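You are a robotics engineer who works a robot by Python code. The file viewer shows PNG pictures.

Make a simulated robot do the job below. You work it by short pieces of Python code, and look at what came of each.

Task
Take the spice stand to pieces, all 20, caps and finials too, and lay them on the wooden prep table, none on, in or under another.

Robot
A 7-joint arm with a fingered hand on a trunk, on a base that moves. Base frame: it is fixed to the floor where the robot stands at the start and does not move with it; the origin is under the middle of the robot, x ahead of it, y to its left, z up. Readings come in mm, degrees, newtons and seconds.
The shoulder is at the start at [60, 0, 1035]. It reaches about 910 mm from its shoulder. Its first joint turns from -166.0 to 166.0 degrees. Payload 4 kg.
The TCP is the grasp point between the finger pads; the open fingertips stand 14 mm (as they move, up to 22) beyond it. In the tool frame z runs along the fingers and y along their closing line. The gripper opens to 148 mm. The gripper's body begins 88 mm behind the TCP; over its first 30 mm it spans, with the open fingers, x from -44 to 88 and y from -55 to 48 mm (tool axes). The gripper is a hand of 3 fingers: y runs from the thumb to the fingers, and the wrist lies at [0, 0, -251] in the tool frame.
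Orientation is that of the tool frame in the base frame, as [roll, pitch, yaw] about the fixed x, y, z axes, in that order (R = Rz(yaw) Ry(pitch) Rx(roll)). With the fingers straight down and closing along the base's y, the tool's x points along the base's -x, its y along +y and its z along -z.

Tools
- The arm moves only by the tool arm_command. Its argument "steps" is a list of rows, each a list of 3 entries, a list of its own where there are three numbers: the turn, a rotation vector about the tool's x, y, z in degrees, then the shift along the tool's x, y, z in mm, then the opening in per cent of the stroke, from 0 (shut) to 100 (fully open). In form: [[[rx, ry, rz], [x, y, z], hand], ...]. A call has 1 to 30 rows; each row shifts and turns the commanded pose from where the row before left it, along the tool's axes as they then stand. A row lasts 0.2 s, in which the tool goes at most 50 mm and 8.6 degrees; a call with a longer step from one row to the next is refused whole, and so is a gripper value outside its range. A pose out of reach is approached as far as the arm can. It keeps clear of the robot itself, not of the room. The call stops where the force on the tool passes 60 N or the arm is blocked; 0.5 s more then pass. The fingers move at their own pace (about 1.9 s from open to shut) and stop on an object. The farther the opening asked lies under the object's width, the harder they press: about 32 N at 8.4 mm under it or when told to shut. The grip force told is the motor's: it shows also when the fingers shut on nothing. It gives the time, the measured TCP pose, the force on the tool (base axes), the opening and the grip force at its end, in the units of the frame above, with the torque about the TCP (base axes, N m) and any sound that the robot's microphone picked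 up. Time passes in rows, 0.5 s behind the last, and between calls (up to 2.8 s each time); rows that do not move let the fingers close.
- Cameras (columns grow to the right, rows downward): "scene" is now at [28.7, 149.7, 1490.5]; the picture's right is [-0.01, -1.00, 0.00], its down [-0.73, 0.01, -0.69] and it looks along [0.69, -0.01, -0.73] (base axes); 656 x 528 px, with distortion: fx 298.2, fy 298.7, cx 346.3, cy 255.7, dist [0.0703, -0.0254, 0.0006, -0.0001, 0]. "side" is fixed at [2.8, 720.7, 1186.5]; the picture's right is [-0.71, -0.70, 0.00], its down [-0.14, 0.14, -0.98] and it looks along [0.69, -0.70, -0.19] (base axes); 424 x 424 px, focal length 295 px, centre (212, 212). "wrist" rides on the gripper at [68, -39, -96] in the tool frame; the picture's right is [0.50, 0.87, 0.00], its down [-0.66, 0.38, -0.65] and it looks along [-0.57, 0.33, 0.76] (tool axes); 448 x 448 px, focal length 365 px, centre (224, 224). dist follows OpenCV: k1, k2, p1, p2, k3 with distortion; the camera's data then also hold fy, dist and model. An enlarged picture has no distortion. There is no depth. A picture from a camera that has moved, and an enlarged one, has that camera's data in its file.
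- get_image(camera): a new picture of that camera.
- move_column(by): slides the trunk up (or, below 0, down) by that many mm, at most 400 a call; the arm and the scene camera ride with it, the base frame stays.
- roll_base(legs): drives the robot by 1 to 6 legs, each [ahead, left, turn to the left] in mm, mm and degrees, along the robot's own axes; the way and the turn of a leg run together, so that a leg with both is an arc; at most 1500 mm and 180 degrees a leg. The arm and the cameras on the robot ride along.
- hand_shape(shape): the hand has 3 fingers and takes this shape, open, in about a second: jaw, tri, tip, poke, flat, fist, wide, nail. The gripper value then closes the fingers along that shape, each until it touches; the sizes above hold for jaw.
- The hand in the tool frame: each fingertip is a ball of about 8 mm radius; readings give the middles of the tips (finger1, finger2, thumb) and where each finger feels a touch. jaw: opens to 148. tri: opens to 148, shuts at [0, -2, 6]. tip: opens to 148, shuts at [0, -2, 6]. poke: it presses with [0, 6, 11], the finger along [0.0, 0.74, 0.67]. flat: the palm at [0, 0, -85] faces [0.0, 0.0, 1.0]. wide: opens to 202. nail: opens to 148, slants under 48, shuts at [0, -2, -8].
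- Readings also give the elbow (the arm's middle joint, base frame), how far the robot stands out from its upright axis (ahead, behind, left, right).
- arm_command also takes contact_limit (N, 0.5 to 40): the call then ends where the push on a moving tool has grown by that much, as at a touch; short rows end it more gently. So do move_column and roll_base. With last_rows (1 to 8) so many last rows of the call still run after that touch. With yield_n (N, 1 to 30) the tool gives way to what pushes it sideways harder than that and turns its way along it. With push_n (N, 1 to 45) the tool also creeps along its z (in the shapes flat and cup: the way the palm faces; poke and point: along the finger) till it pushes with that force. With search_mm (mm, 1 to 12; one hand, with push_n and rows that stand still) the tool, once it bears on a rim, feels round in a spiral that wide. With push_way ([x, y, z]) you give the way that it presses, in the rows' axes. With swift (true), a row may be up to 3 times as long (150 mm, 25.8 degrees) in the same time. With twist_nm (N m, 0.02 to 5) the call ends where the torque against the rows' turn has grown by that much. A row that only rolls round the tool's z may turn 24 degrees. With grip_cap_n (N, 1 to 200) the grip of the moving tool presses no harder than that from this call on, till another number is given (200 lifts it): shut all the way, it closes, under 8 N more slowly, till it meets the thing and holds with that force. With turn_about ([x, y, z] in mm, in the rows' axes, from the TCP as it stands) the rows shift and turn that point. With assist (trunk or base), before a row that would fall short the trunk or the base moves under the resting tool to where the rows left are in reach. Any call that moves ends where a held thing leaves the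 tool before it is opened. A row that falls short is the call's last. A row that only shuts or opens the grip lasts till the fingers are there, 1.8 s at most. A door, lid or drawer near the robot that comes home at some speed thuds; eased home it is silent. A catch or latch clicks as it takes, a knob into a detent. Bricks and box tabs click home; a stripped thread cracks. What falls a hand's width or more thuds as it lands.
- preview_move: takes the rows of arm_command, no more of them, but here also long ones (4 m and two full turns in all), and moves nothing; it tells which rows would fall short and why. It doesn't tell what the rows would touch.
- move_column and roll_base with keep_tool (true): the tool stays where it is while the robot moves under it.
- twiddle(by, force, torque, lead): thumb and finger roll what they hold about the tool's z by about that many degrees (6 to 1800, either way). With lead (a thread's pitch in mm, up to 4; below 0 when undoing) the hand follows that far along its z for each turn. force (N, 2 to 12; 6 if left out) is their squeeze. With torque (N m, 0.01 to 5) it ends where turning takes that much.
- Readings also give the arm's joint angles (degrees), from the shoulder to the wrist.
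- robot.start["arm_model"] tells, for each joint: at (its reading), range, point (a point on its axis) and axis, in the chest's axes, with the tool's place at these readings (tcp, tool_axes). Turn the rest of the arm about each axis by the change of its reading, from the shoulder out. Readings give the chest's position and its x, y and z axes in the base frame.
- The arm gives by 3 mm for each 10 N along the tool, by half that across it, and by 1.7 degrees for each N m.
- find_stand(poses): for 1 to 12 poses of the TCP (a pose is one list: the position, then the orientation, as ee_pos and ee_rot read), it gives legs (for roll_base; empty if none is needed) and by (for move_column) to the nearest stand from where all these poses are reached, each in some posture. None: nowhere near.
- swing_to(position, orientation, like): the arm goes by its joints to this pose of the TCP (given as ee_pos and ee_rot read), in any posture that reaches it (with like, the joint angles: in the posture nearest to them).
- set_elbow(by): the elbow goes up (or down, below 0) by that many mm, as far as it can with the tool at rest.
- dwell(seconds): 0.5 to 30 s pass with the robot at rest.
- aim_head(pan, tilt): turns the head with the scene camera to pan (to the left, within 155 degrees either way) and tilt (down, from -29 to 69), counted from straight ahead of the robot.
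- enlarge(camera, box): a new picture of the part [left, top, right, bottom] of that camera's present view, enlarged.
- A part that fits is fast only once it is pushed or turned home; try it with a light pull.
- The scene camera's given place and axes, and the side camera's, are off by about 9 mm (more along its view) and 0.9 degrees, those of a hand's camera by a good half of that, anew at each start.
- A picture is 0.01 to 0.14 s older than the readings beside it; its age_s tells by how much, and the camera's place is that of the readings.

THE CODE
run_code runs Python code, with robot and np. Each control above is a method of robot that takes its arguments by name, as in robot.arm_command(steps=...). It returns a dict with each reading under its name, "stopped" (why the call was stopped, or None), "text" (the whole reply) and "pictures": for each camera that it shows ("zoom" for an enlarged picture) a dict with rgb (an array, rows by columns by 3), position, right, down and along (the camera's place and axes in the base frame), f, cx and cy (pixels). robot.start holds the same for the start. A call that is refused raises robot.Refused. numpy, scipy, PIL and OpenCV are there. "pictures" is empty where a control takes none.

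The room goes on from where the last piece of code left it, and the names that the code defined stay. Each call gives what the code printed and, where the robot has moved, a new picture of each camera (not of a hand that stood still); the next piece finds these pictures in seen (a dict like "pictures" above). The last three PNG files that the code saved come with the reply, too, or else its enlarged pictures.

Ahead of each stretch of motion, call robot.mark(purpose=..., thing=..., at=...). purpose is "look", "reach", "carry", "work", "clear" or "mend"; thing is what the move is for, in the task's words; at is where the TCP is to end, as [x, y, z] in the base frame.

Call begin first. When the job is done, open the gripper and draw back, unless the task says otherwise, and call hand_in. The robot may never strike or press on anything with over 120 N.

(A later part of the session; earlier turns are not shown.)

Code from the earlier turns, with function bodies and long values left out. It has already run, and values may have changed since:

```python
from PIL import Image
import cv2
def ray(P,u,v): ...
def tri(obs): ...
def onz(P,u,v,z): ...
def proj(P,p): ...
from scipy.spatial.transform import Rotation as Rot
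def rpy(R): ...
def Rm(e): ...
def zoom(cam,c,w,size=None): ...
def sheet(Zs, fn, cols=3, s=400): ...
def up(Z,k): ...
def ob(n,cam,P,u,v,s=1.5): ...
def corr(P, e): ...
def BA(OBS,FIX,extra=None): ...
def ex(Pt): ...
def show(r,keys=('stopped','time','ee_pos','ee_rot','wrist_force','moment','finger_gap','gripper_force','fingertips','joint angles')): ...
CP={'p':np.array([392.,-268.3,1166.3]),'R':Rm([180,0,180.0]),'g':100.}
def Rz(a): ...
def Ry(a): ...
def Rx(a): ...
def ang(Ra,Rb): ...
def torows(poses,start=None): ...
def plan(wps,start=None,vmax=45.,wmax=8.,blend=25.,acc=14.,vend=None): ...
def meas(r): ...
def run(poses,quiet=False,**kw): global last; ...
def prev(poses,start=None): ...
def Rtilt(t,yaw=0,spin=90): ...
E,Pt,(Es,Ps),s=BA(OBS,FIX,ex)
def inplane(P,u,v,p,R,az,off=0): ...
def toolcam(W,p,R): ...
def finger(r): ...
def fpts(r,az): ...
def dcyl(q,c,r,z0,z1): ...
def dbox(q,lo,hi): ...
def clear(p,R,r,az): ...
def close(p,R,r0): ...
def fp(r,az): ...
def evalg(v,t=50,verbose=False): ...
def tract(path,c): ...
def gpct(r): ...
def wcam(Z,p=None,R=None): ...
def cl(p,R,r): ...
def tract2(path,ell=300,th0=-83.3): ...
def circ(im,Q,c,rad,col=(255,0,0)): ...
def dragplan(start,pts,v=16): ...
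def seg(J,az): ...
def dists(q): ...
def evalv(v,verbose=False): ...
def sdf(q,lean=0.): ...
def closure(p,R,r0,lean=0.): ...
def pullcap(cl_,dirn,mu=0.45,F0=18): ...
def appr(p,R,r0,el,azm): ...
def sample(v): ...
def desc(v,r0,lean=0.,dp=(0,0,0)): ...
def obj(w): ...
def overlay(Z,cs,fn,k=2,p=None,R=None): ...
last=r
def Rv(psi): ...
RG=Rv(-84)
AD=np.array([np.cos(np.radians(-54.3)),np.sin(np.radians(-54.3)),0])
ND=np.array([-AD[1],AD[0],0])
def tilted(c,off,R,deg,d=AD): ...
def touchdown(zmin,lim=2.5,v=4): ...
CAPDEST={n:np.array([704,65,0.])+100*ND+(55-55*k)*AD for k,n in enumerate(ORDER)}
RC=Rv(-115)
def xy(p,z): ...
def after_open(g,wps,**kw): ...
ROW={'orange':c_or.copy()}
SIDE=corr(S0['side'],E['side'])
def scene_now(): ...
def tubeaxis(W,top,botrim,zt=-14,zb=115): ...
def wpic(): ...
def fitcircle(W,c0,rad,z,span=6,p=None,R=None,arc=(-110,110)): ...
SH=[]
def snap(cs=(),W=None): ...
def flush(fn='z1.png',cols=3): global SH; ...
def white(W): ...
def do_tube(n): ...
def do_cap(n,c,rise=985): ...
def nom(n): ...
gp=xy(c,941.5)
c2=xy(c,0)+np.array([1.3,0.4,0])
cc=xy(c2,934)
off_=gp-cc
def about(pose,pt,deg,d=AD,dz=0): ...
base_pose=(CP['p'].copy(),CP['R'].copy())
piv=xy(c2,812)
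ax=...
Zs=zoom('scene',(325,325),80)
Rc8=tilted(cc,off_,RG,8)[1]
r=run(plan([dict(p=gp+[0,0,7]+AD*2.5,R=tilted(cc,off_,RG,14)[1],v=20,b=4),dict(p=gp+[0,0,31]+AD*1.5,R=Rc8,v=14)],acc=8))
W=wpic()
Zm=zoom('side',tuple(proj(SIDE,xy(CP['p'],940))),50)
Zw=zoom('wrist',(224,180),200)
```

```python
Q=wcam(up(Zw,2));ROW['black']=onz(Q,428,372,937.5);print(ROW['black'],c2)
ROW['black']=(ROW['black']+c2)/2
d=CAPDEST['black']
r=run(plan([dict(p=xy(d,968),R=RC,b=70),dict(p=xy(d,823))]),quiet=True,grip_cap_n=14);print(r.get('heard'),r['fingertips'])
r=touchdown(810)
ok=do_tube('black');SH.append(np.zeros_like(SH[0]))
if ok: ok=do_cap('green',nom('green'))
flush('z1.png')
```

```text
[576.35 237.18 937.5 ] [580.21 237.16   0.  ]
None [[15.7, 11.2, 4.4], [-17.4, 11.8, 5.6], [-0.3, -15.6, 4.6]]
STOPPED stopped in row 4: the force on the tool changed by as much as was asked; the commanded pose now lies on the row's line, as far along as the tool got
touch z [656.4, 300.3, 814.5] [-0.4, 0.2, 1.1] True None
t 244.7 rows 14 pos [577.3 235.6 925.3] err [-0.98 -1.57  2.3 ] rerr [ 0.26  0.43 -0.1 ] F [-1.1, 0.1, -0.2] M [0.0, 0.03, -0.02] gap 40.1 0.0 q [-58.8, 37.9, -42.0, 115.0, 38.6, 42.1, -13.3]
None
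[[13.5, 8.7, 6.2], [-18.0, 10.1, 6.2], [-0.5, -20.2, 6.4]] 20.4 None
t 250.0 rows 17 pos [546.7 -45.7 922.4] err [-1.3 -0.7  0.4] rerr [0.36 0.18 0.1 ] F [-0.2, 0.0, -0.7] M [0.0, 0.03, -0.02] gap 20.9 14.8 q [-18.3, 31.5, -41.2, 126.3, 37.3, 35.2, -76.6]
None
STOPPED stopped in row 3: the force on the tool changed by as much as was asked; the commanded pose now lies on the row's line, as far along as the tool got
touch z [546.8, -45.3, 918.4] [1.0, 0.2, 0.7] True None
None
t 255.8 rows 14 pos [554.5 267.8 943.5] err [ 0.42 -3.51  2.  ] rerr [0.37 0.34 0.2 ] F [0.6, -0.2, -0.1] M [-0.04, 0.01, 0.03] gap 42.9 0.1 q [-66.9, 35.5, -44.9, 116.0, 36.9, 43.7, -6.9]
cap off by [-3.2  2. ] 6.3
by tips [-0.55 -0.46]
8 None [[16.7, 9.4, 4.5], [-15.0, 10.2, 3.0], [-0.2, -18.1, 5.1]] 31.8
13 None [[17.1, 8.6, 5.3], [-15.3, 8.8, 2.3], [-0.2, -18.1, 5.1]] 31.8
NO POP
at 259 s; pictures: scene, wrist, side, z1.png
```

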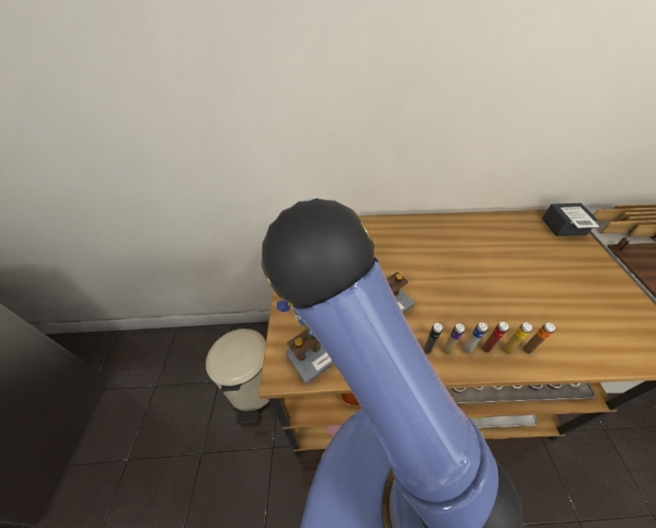

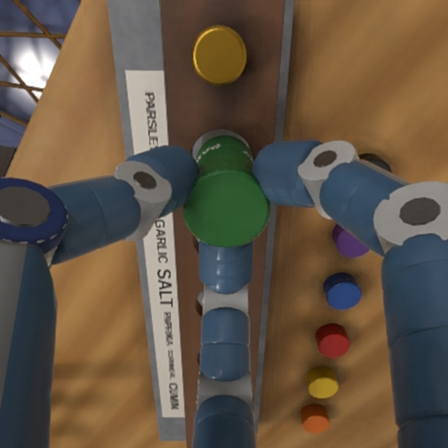

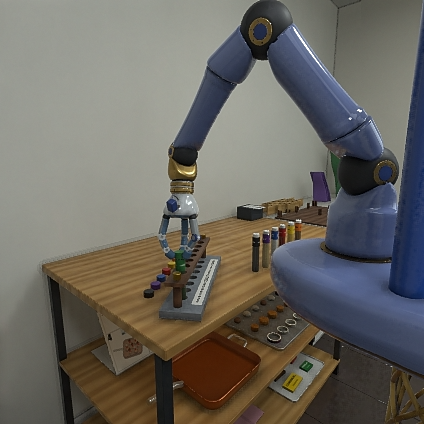

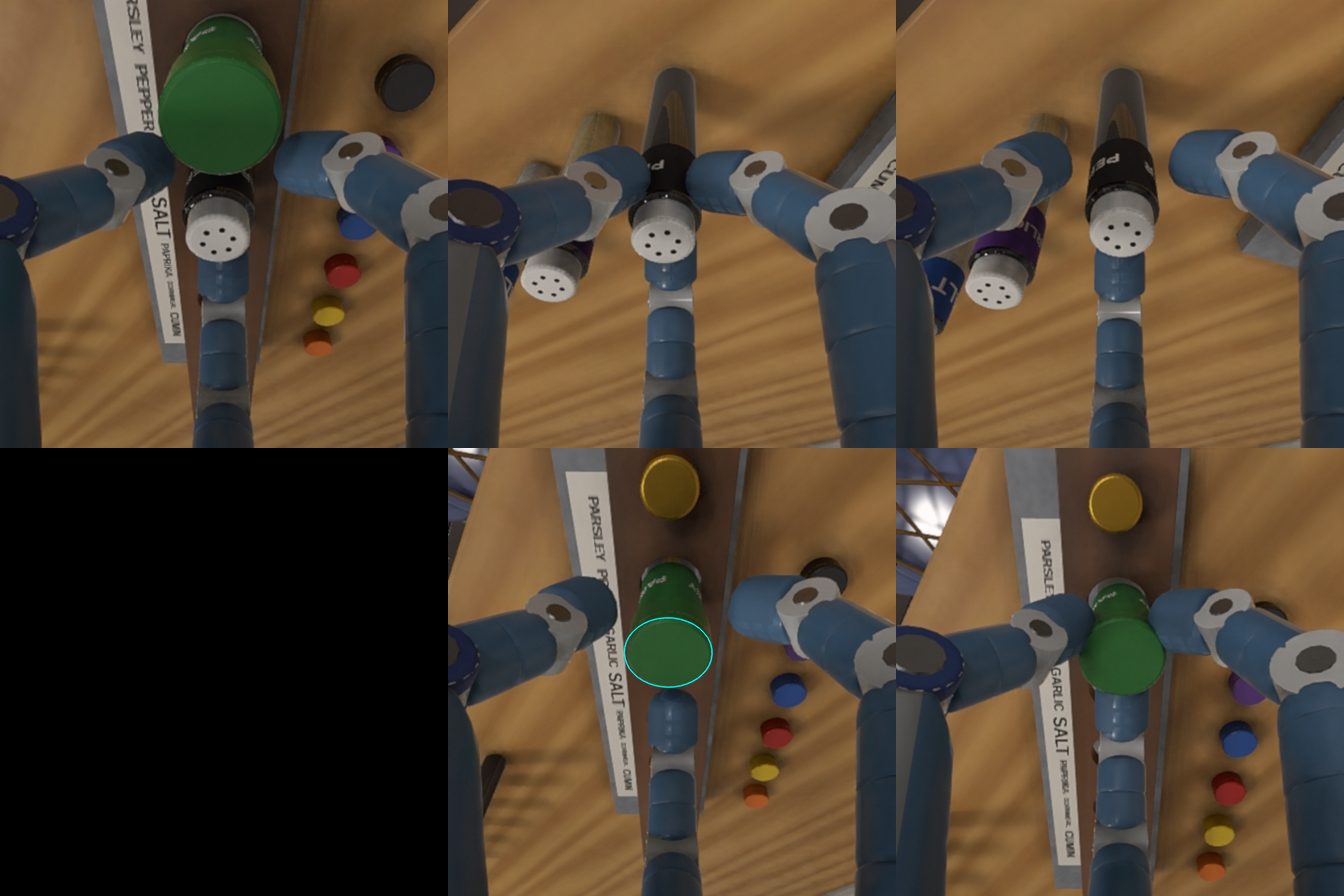

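```python
print(last['wrist_force'],last['moment'])
n='green';c=nom(n);gp=xy(c,941.5);c2=xy(c,0)+np.array([-1.3,0.4,0]);cc=xy(c2,934);off_=gp-cc
base_pose=(CP['p'].copy(),CP['R'].copy());piv=xy(c2,812)
robot.mark(purpose="work",thing="parsley cap (pull it loose)",at=(gp+AD*22+[0,0,3]).tolist())
r=run([about(base_pose,piv,a,dz=1.5*a/10) for a in (2,4.5,7,9,10)]);print(r.get('heard'),r['fingertips'])
k=0
while not r.get('heard') and k<3:
    p0_=CP['p'].copy();k+=1
    r=run([(p0_+ax*s,CP['R'],0) for s in (1.5,3)]);print(r.get('heard'),r['fingertips'],'axial',np.array(r['wrist_force'])@ax)
Zm=zoom('side',tuple(proj(SIDE,xy(CP['p'],880))),80);Image.fromarray(Zm['rgb']).resize((848,848),Image.LANCZOS).save('z1.png')
```

```text
[2.3, -1.3, 0.7] [-0.29, -0.19, 0.01]
t 260.6 rows 5 pos [568.3 251.3 940.5] err [ 0.2  -0.5   0.38] rerr [-0.13 -0.18  0.22] F [-0.8, 1.3, 0.5] M [-0.27, -0.19, -0.01] gap 26.2 31.5 q [-41.6, 38.1, -33.6, 110.0, 49.2, 59.4, -28.5]
None [[17.1, 8.6, 5.3], [-15.3, 8.8, 2.3], [0.1, -19.1, 4.4]]
t 262.0 rows 2 pos [567.1 249.7 944.6] err [-1.28 -1.72  1.52] rerr [-0.12 -0.27  0.19] F [-0.1, -0.7, -0.7] M [-0.27, -0.21, 0.0] gap 26.4 32.3 q [-41.7, 37.5, -33.8, 110.3, 48.8, 59.5, -28.4]
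None [[17.7, 9.9, 5.6], [-15.3, 8.8, 2.3], [0.1, -19.1, 4.4]] axial -0.6115839376712261
t 262.8 rows 2 pos [568.8 248.9 948.6] err [ 0.15 -2.14  2.56] rerr [-0.13 -0.18  0.22] F [0.3, -0.9, -2.2] M [-0.26, -0.19, 0.01] gap 26.0 31.9 q [-41.7, 37.1, -34.0, 110.2, 48.4, 59.9, -28.1]
None [[17.1, 8.7, 5.3], [-15.3, 8.8, 2.3], [-0.3, -18.4, 4.9]] axial -2.0311944952535033
t 263.7 rows 2 pos [568.9 248.5 952.7] err [-0.03 -2.16  3.69] rerr [ 0.06 -0.07  0.36] F [-0.8, 0.9, -1.2] M [-0.15, -0.1, 0.01] gap 26.0 31.9 q [-41.6, 36.7, -34.1, 110.1, 48.1, 60.4, -27.8]
None [[16.5, 9.1, 4.7], [-16.0, 9.2, 3.9], [-0.3, -18.4, 4.9]] axial -1.3725888413836766
at 264 s; pictures: scene, wrist, side, z1.png
```

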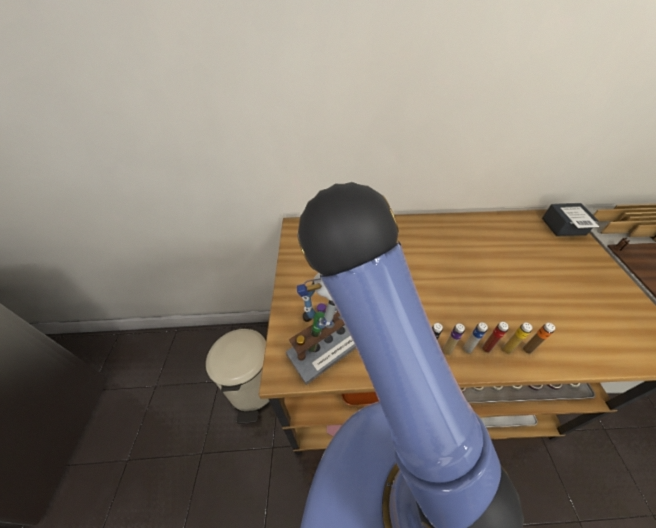

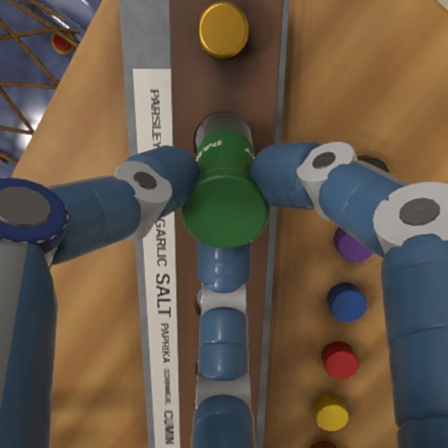

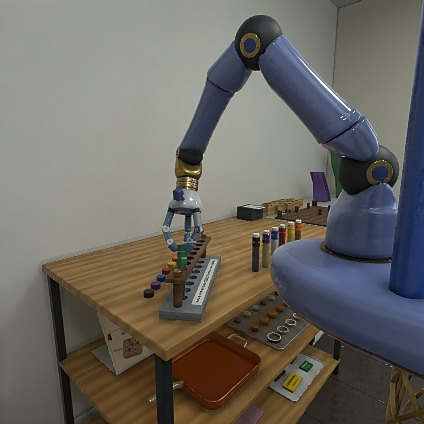

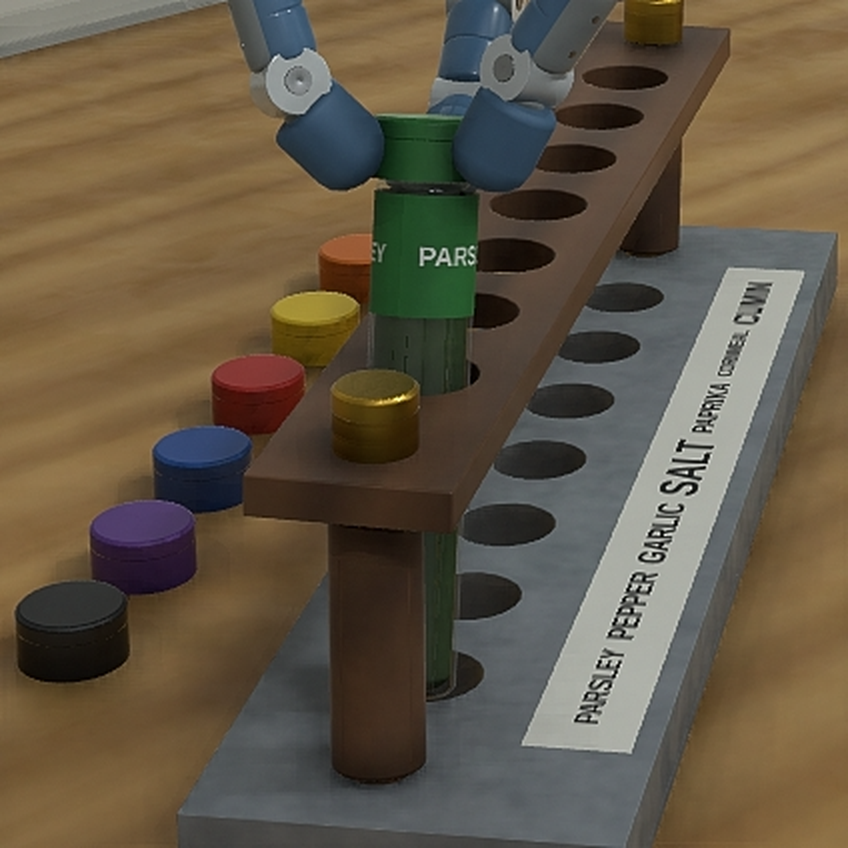

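```python
robot.mark(purpose="mend",thing="parsley tube (seat it in its pocket again)",at=(CP['p']-ax*13).tolist())
ax=np.cos(np.radians(10.5))*np.array([0,0,1.])+np.sin(np.radians(10.5))*AD
cur=(CP['p'].copy(),CP['R'].copy());cc2=CP['p']+CP['R'][:,2]*7
r=run([about(cur,cc2,-a) for a in (3,6)])
p0_=CP['p'].copy();R_=CP['R'].copy()
r=run([(p0_-ax*s,R_,0) for s in (3,6,9,11,13)],contact_limit=4);print(r.get('heard'))
Zm=zoom('side',tuple(proj(SIDE,xy(CP['p'],880))),80);Image.fromarray(Zm['rgb']).resize((848,848),Image.LANCZOS).save('z1.png')
```

```text
t 265.1 rows 2 pos [566.5 248.1 950.4] err [-2.02 -3.12  1.14] rerr [-0.01 -0.01  0.41] F [-0.5, -0.3, -0.8] M [-0.13, -0.12, 0.04] gap 25.8 31.8 q [-46.6, 35.2, -36.1, 112.0, 45.1, 55.2, -23.7]
STOPPED stopped in row 2: the force on the tool changed by as much as was asked; the commanded pose now lies on the row's line, as far along as the tool got
t 266.1 rows 5 pos [566.7 248.  950. ] err [0. 0. 0.] rerr [0. 0. 0.] F [-1.1, -0.3, 1.9] M [-0.17, -0.09, 0.04] gap 26.4 32.0 q [-46.7, 35.2, -36.0, 112.0, 44.9, 55.0, -23.5]
None
at 266 s; pictures: scene, wrist, side, z1.png
```

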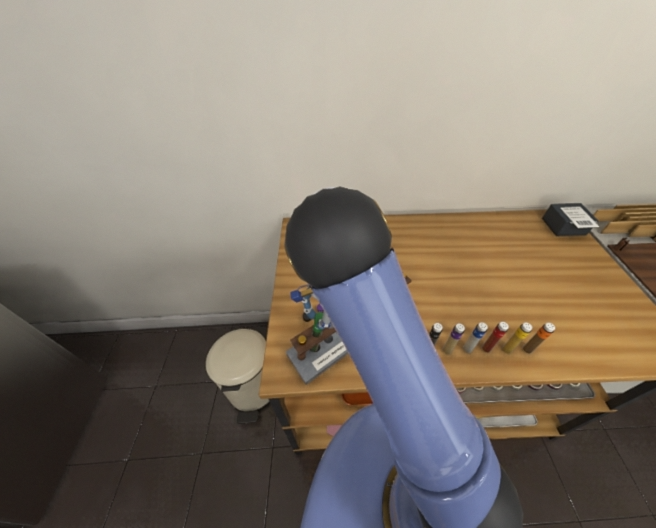

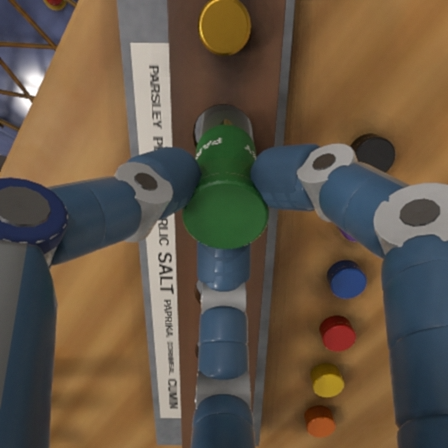

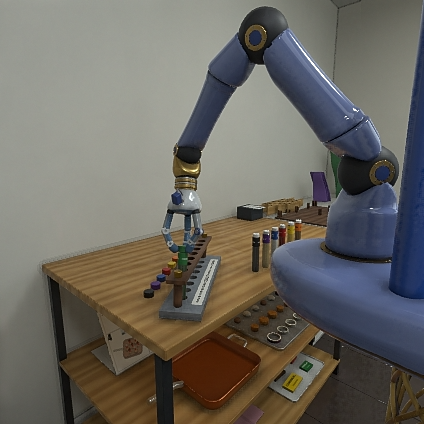

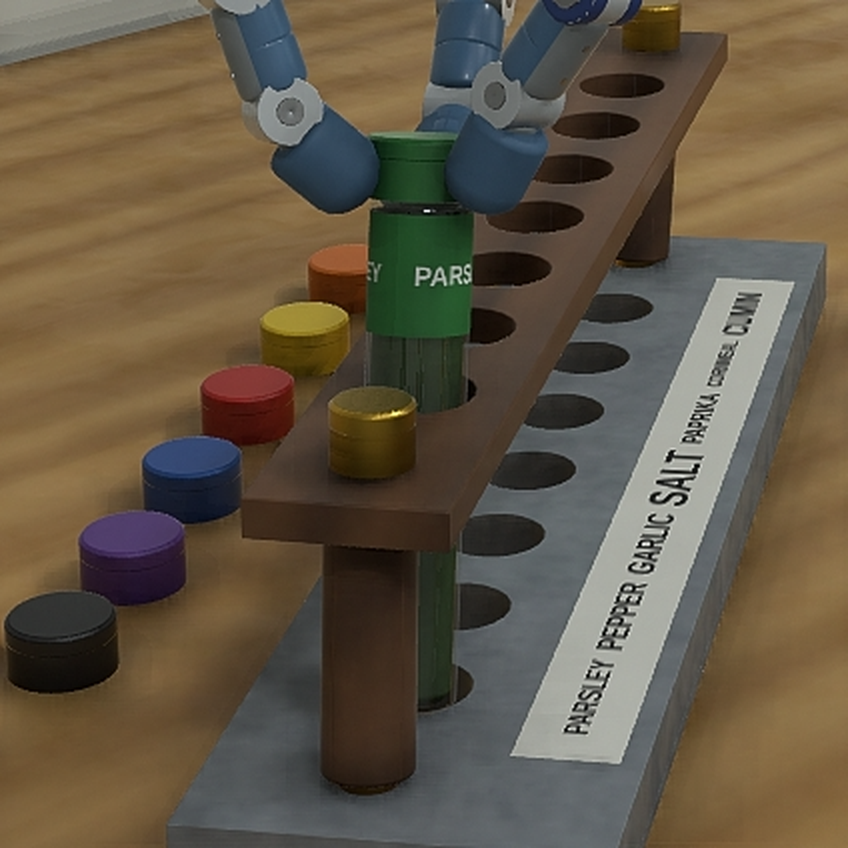

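```python
CP['R']=R_;CP['p']=CP['p']+[1.5,2.5,-1]
Zs=zoom('scene',(320,340),70);Image.fromarray(cv2.resize(Zs['rgb'],None,fx=2,fy=2,interpolation=cv2.INTER_CUBIC)).save('z3.png')
Zm=zoom('side',tuple(proj(SIDE,xy(c2,828))),30);Image.fromarray(Zm['rgb']).resize((848,848),Image.LANCZOS).save('z1.png')
Zw=zoom('wrist',(224,140),160);Image.fromarray(Zw['rgb']).resize((896,896),Image.LANCZOS).save('z2.png')
```

```text
at 266 s; pictures: z3.png, z1.png, z2.png
```

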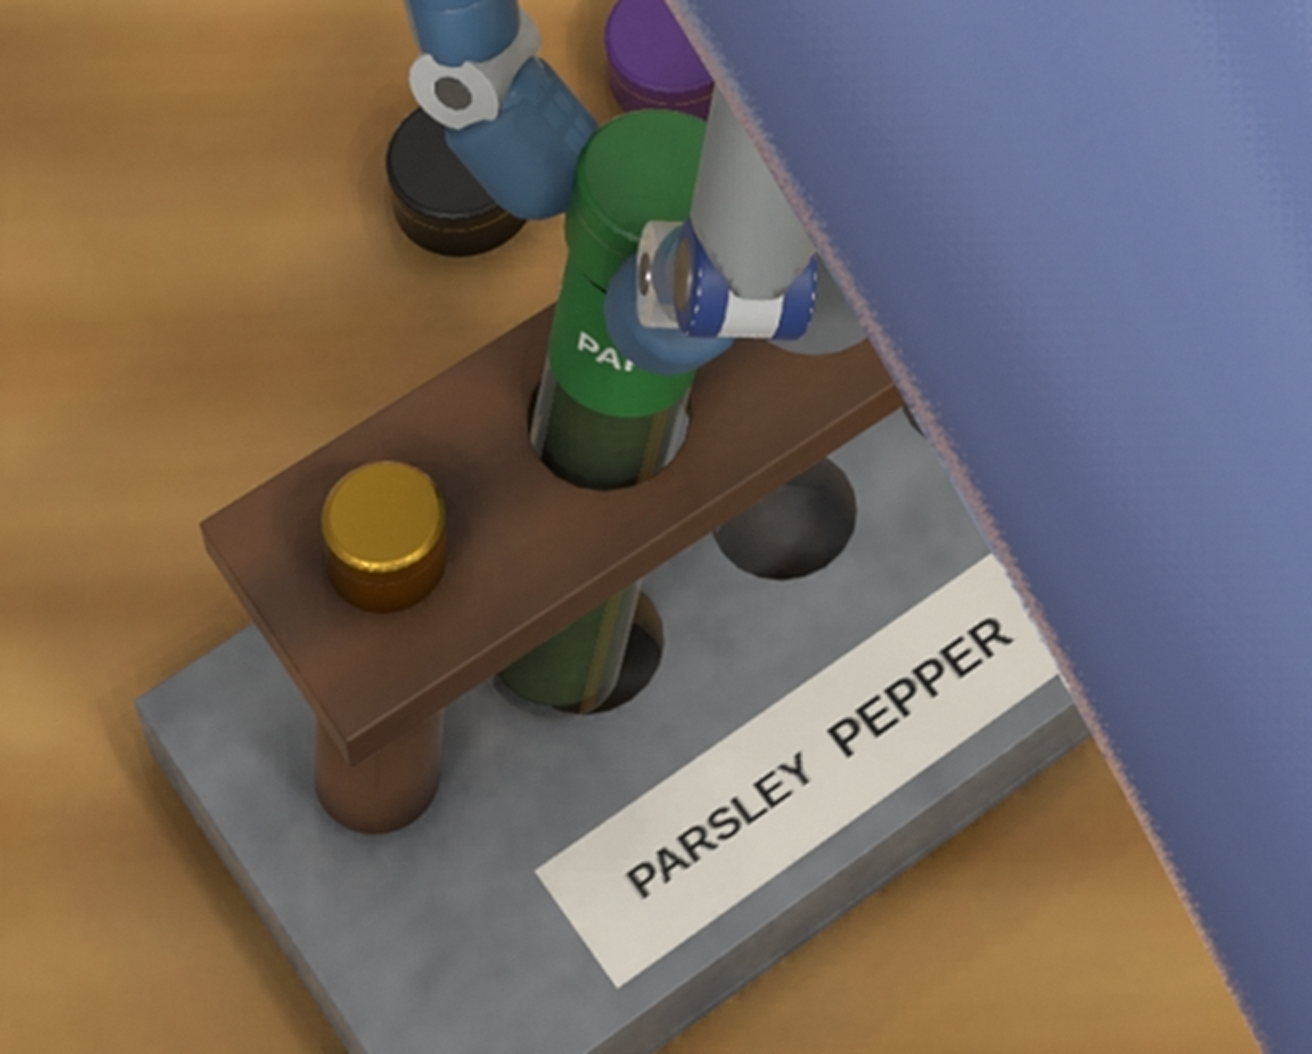

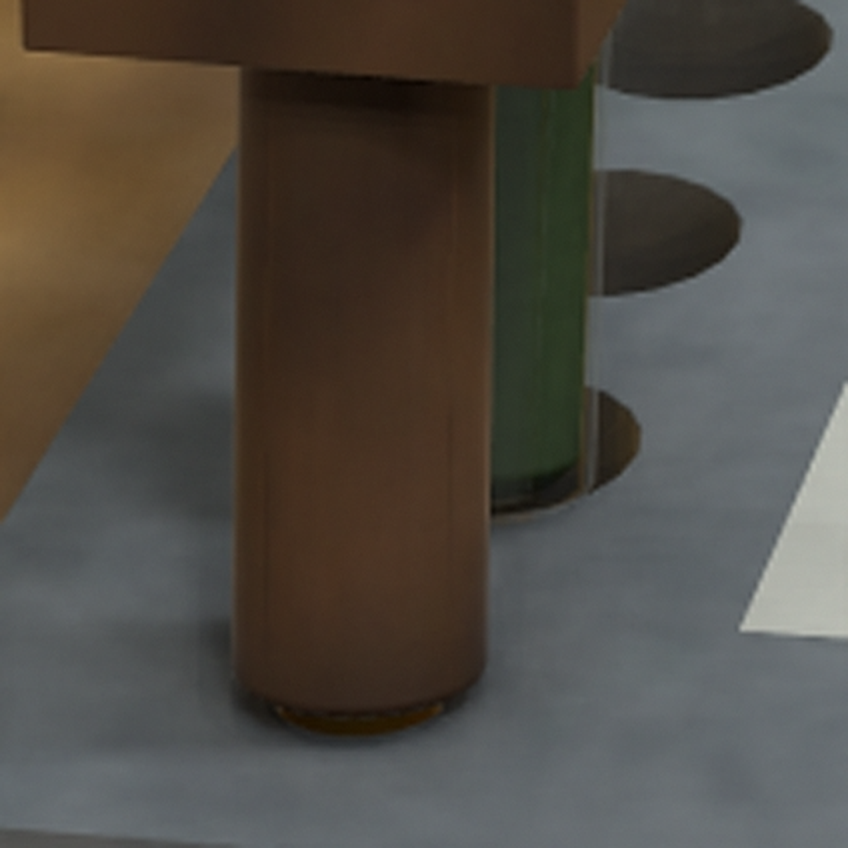

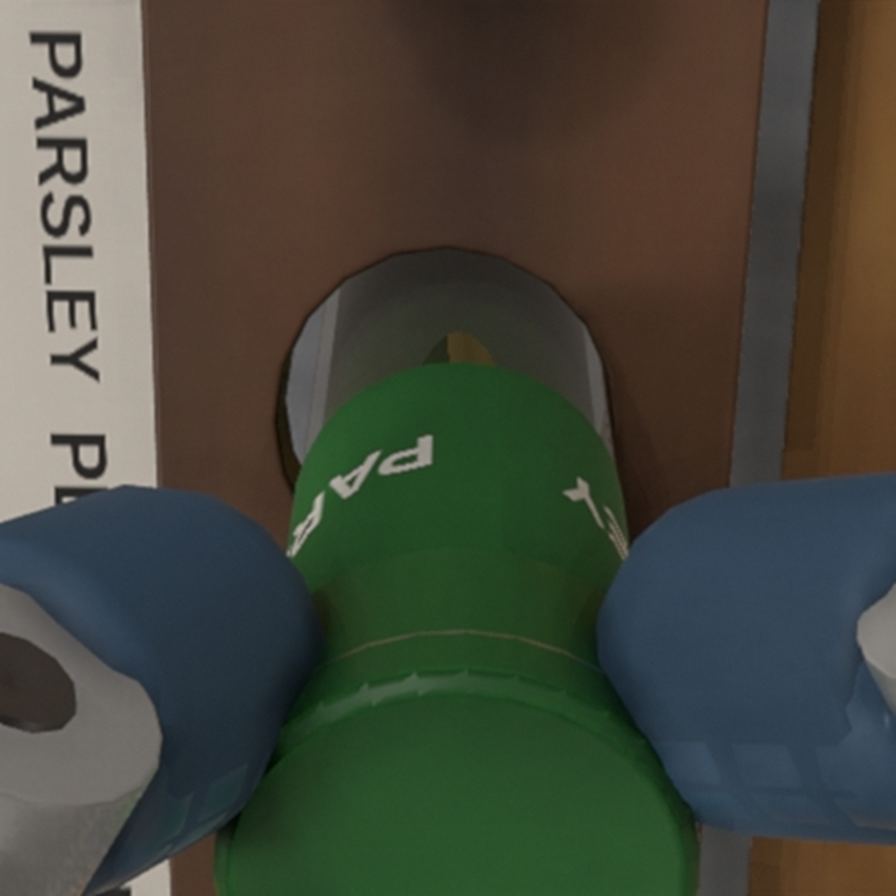

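```python
R1=tilted(cc,off_,RG,1)[1]
r=run(plan([dict(p=CP['p']+[0,0,3]-AD*3,R=Rot.from_rotvec(np.cross([0,0,1.],AD)*np.radians(-3)).as_matrix()@CP['R'],b=2),dict(p=gp+[0,0,16],R=R1)],vmax=30,wmax=4,acc=8))
Zs=zoom('scene',(320,340),70);Image.fromarray(cv2.resize(Zs['rgb'],None,fx=2,fy=2,interpolation=cv2.INTER_CUBIC)).save('z3.png')
r=touchdown(938,lim=3)
Zm=zoom('side',tuple(proj(SIDE,xy(CP['p'],880))),80);Image.fromarray(Zm['rgb']).resize((848,848),Image.LANCZOS).save('z1.png')
```

```text
t 267.9 rows 7 pos [551.8 271.2 959.2] err [-2.28 -0.11  1.7 ] rerr [0.4  0.35 0.01] F [0.2, -0.6, -1.3] M [-0.03, 0.01, 0.01] gap 25.6 31.8 q [-65.6, 32.6, -43.5, 115.3, 33.6, 45.3, -4.3]
STOPPED stopped in row 3: the force on the tool changed by as much as was asked; the commanded pose now lies on the row's line, as far along as the tool got
touch z [552.3, 271.0, 955.9] [0.7, -0.9, 1.5] True None
at 269 s; pictures: scene, wrist, side, z3.png, z1.png
```

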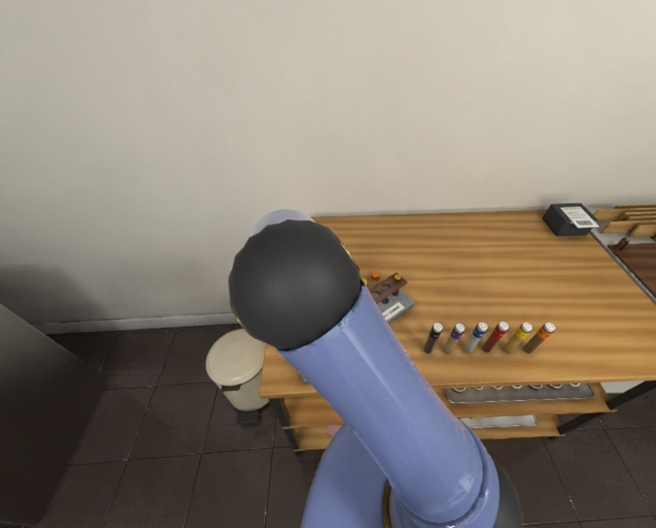

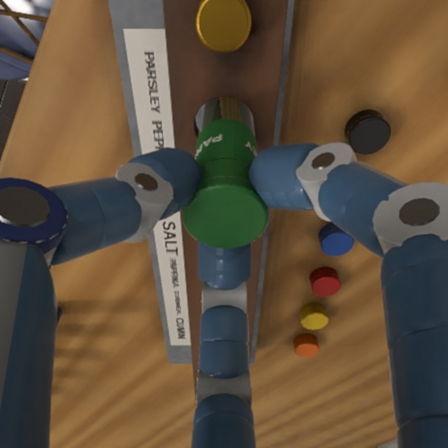

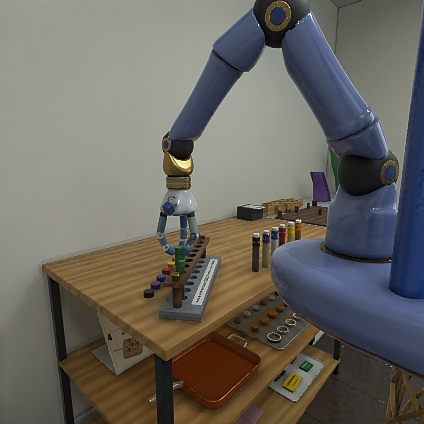

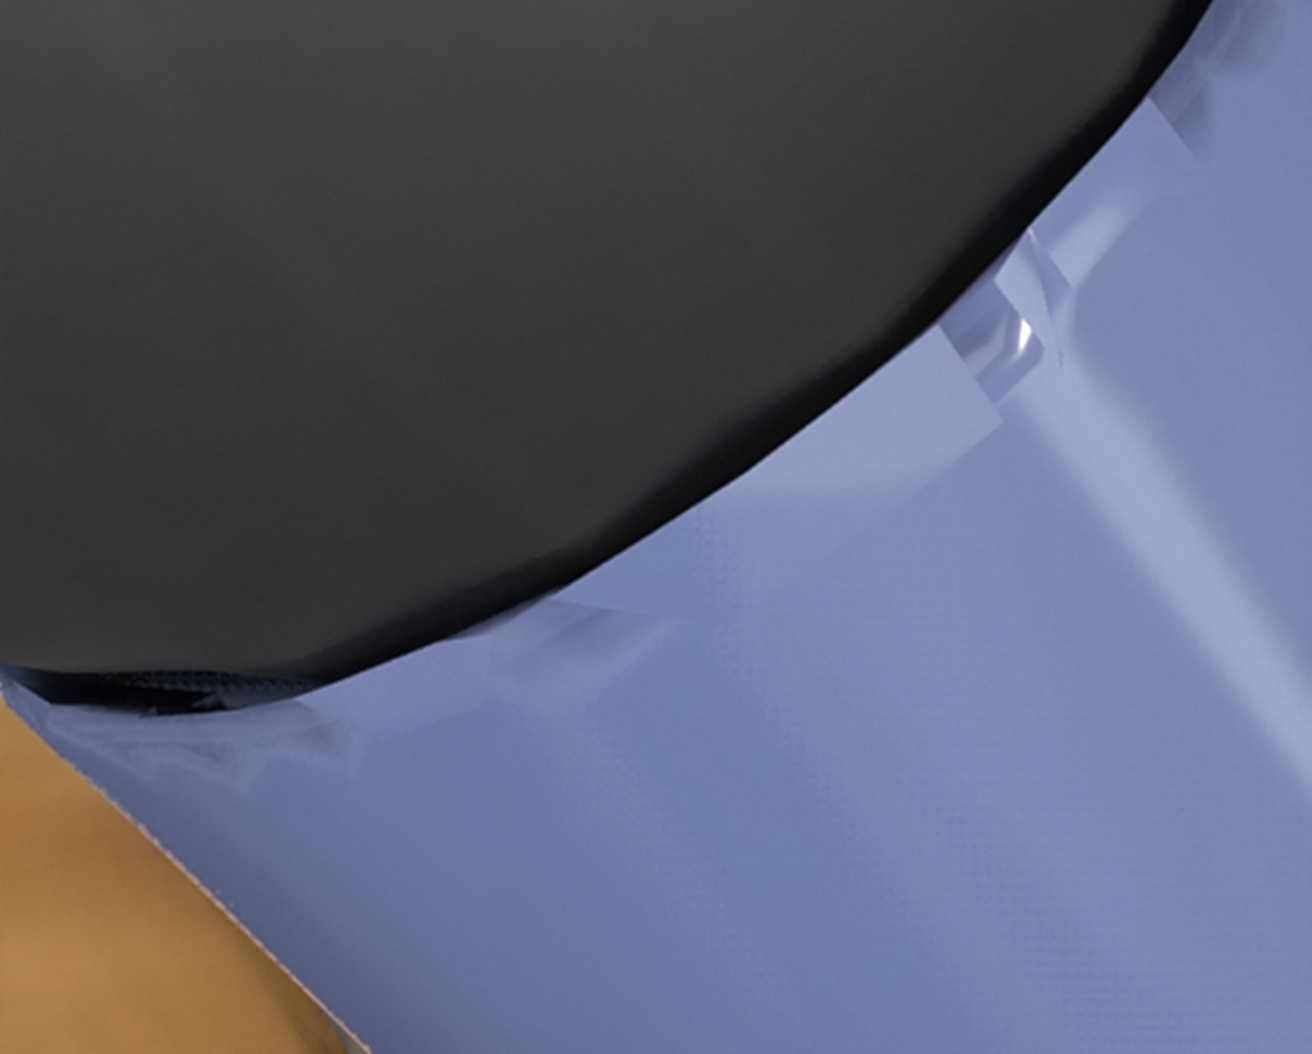

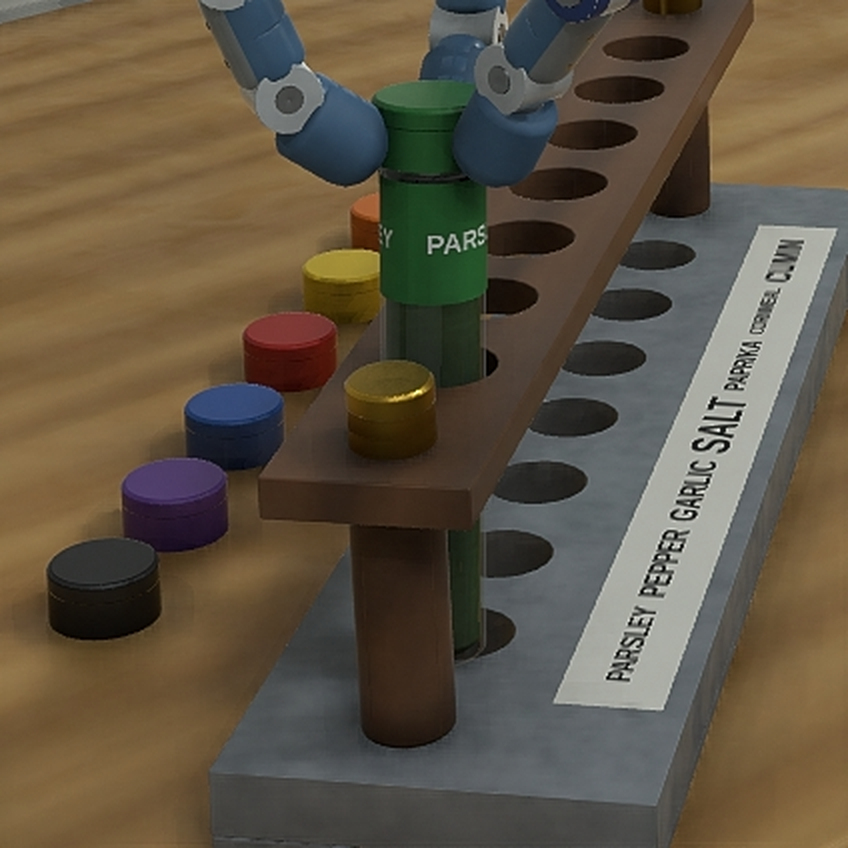

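```python
sh=-6.3*ND+3*AD
r=run(plan([dict(p=CP['p']+[0,0,3]+sh*0.4,b=2),dict(p=CP['p']+[0,0,3]+sh)],vmax=6,acc=5))
Zm=zoom('side',tuple(proj(SIDE,xy(c2,828))),30);Image.fromarray(Zm['rgb']).resize((848,848),Image.LANCZOS).save('z2.png')
r=touchdown(938,lim=3)
Zm=zoom('side',tuple(proj(SIDE,xy(CP['p'],880))),80);Image.fromarray(Zm['rgb']).resize((848,848),Image.LANCZOS).save('z1.png')
```

```text
t 269.8 rows 2 pos [549.9 263.9 958.1] err [-0.82 -1.3  -0.8 ] rerr [ 0.4   0.35 -0.09] F [1.0, -0.6, -1.6] M [-0.02, -0.04, 0.01] gap 25.6 31.8 q [-65.3, 31.8, -43.4, 116.7, 33.4, 44.5, -5.0]
STOPPED stopped in row 3: the force on the tool changed by as much as was asked; the commanded pose now lies on the row's line, as far along as the tool got
touch z [549.9, 263.5, 954.3] [-0.1, 0.4, -0.4] True None
at 271 s; pictures: scene, wrist, side, z2.png, z1.png
```

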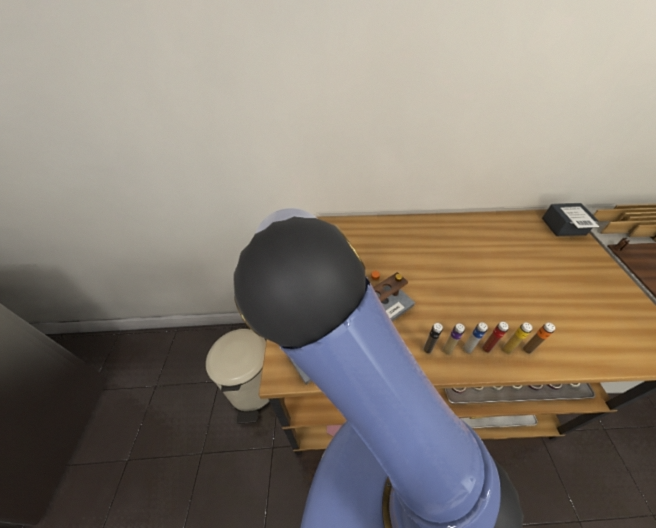

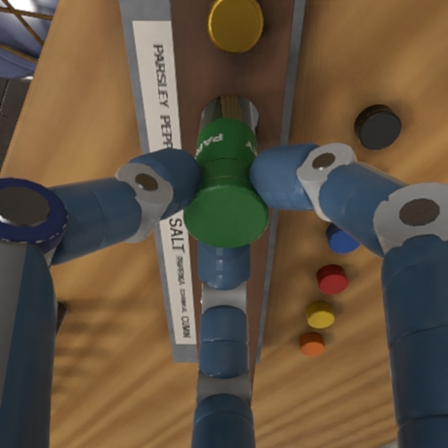

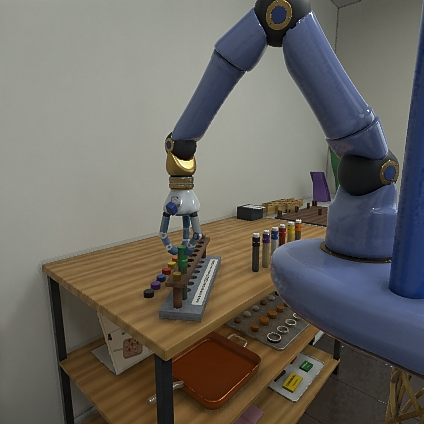

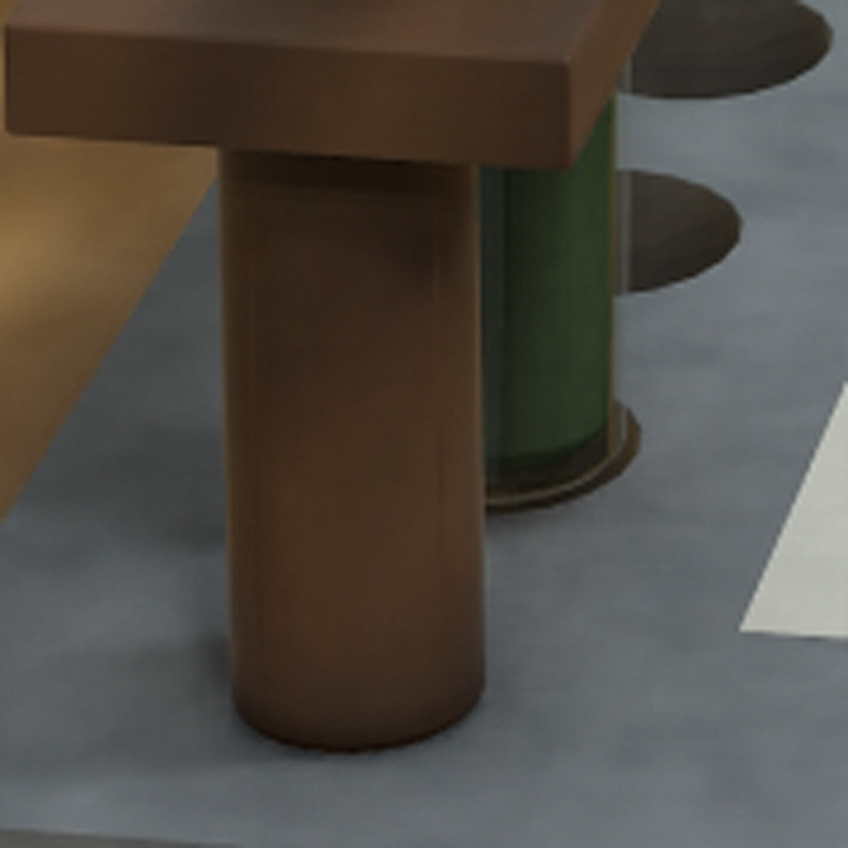

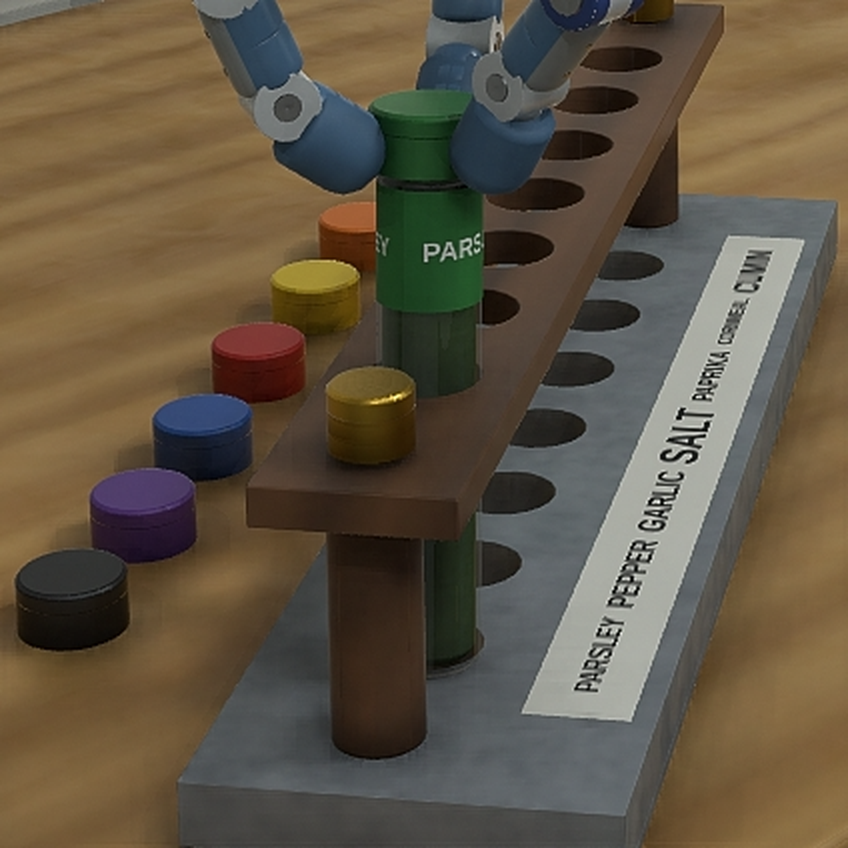

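```python
Zm=zoom('side',tuple(proj(SIDE,xy(c2,828))),30);Image.fromarray(Zm['rgb']).resize((848,848),Image.LANCZOS).save('z2.png')
Sm=corr(up(Zm,2),E['side'])
print('pocket front edge',onz(Sm,510,513,822.5),'right',onz(Sm,641,435,822.5))
for v in (520,530,540): print(v,(onz(Sm,510,v,822.5)-onz(Sm,510,513,822.5))@AD)
```

```text
pocket front edge [540.84 271.08 822.5 ] right [543.32 253.3  822.5 ]
520 -1.249150287841839
530 -3.0264130702576484
540 -4.795215714128879
at 271 s; pictures: z2.png
```

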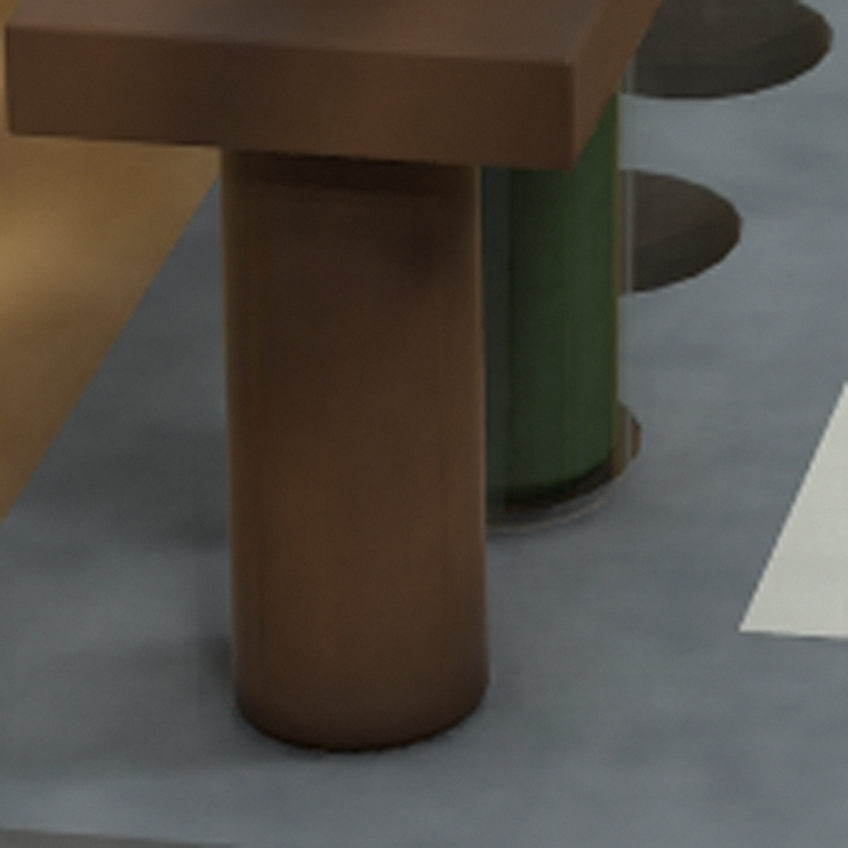

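```python
cur=(CP['p'].copy(),CP['R'].copy());cc2=CP['p']+CP['R'][:,2]*7
r=run([about(cur,cc2,-0.5,dz=3),about(cur,cc2,-2.8,dz=3.5)])
r=touchdown(937,lim=3)
Zm=zoom('side',tuple(proj(SIDE,xy(CP['p'],880))),80);Image.fromarray(Zm['rgb']).resize((848,848),Image.LANCZOS).save('z1.png')
```

```text
t 271.7 rows 2 pos [550.2 265.5 957.4] err [-0.32  0.02 -0.4 ] rerr [ 0.35  0.13 -0.09] F [-0.2, -0.5, 1.5] M [0.0, 0.02, 0.01] gap 25.9 32.5 q [-68.3, 32.3, -44.9, 116.9, 31.1, 43.1, -1.5]
STOPPED stopped in row 6: the force on the tool changed by as much as was asked; the commanded pose now lies on the row's line, as far along as the tool got
touch z [548.5, 264.2, 939.5] [1.2, 1.0, 1.4] True None
at 274 s; pictures: scene, wrist, side, z1.png
```

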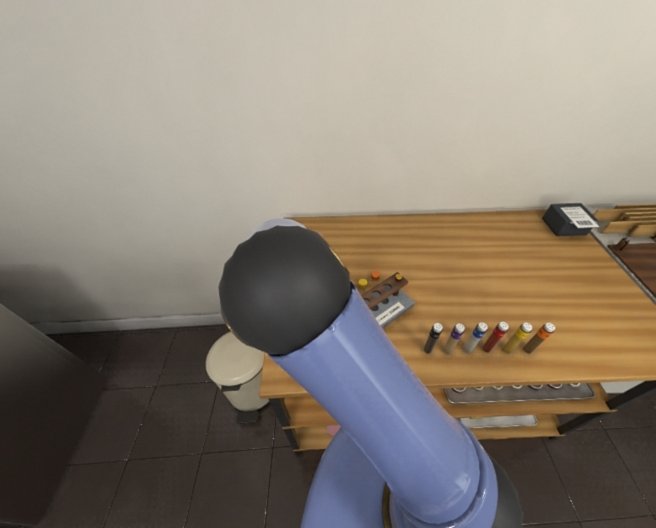

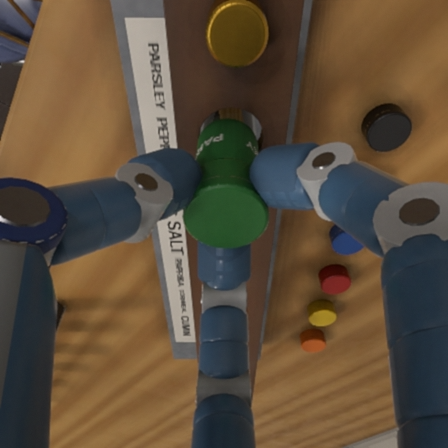

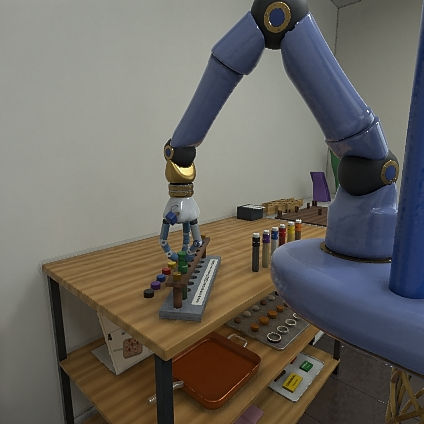

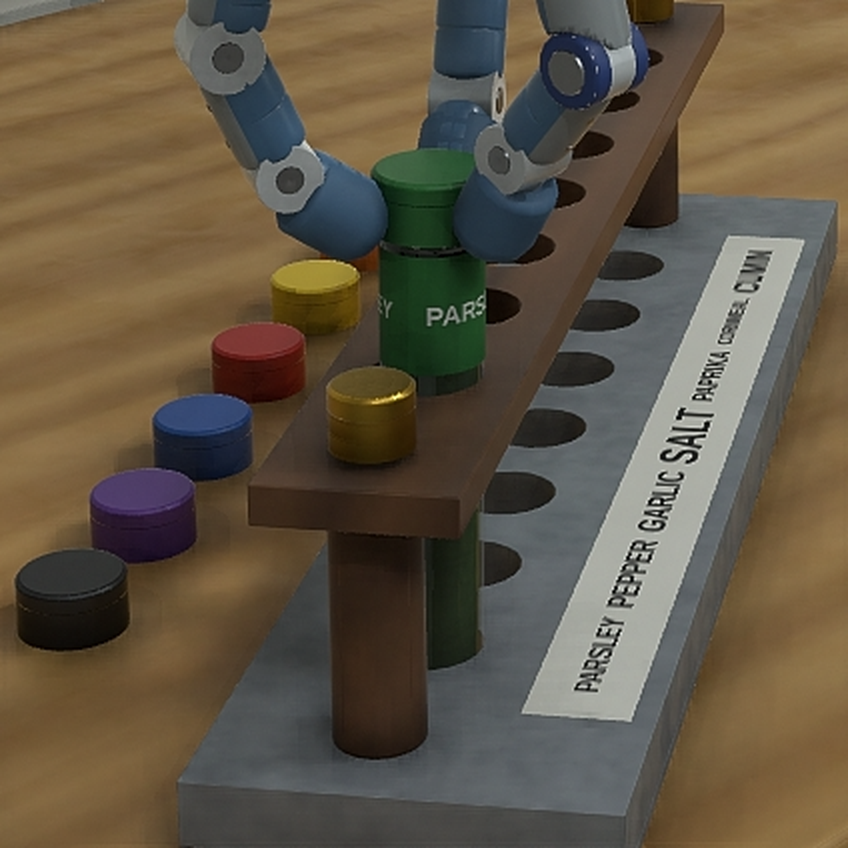

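```python
W=wpic(); Image.fromarray(cv2.resize(W['rgb'],None,fx=2,fy=2,interpolation=cv2.INTER_CUBIC)).save('w.png')
S=robot.get_image(camera='side')['pictures']['side']; Image.fromarray(cv2.resize(S['rgb'],None,fx=2,fy=2,interpolation=cv2.INTER_CUBIC)).save('s.png')
Z=robot.enlarge(camera='side',box=[130,200,290,360])['pictures']['zoom']; Image.fromarray(Z['rgb']).save('z.png')
```

```text
at 274 s; pictures: w.png, s.png, z.png
```

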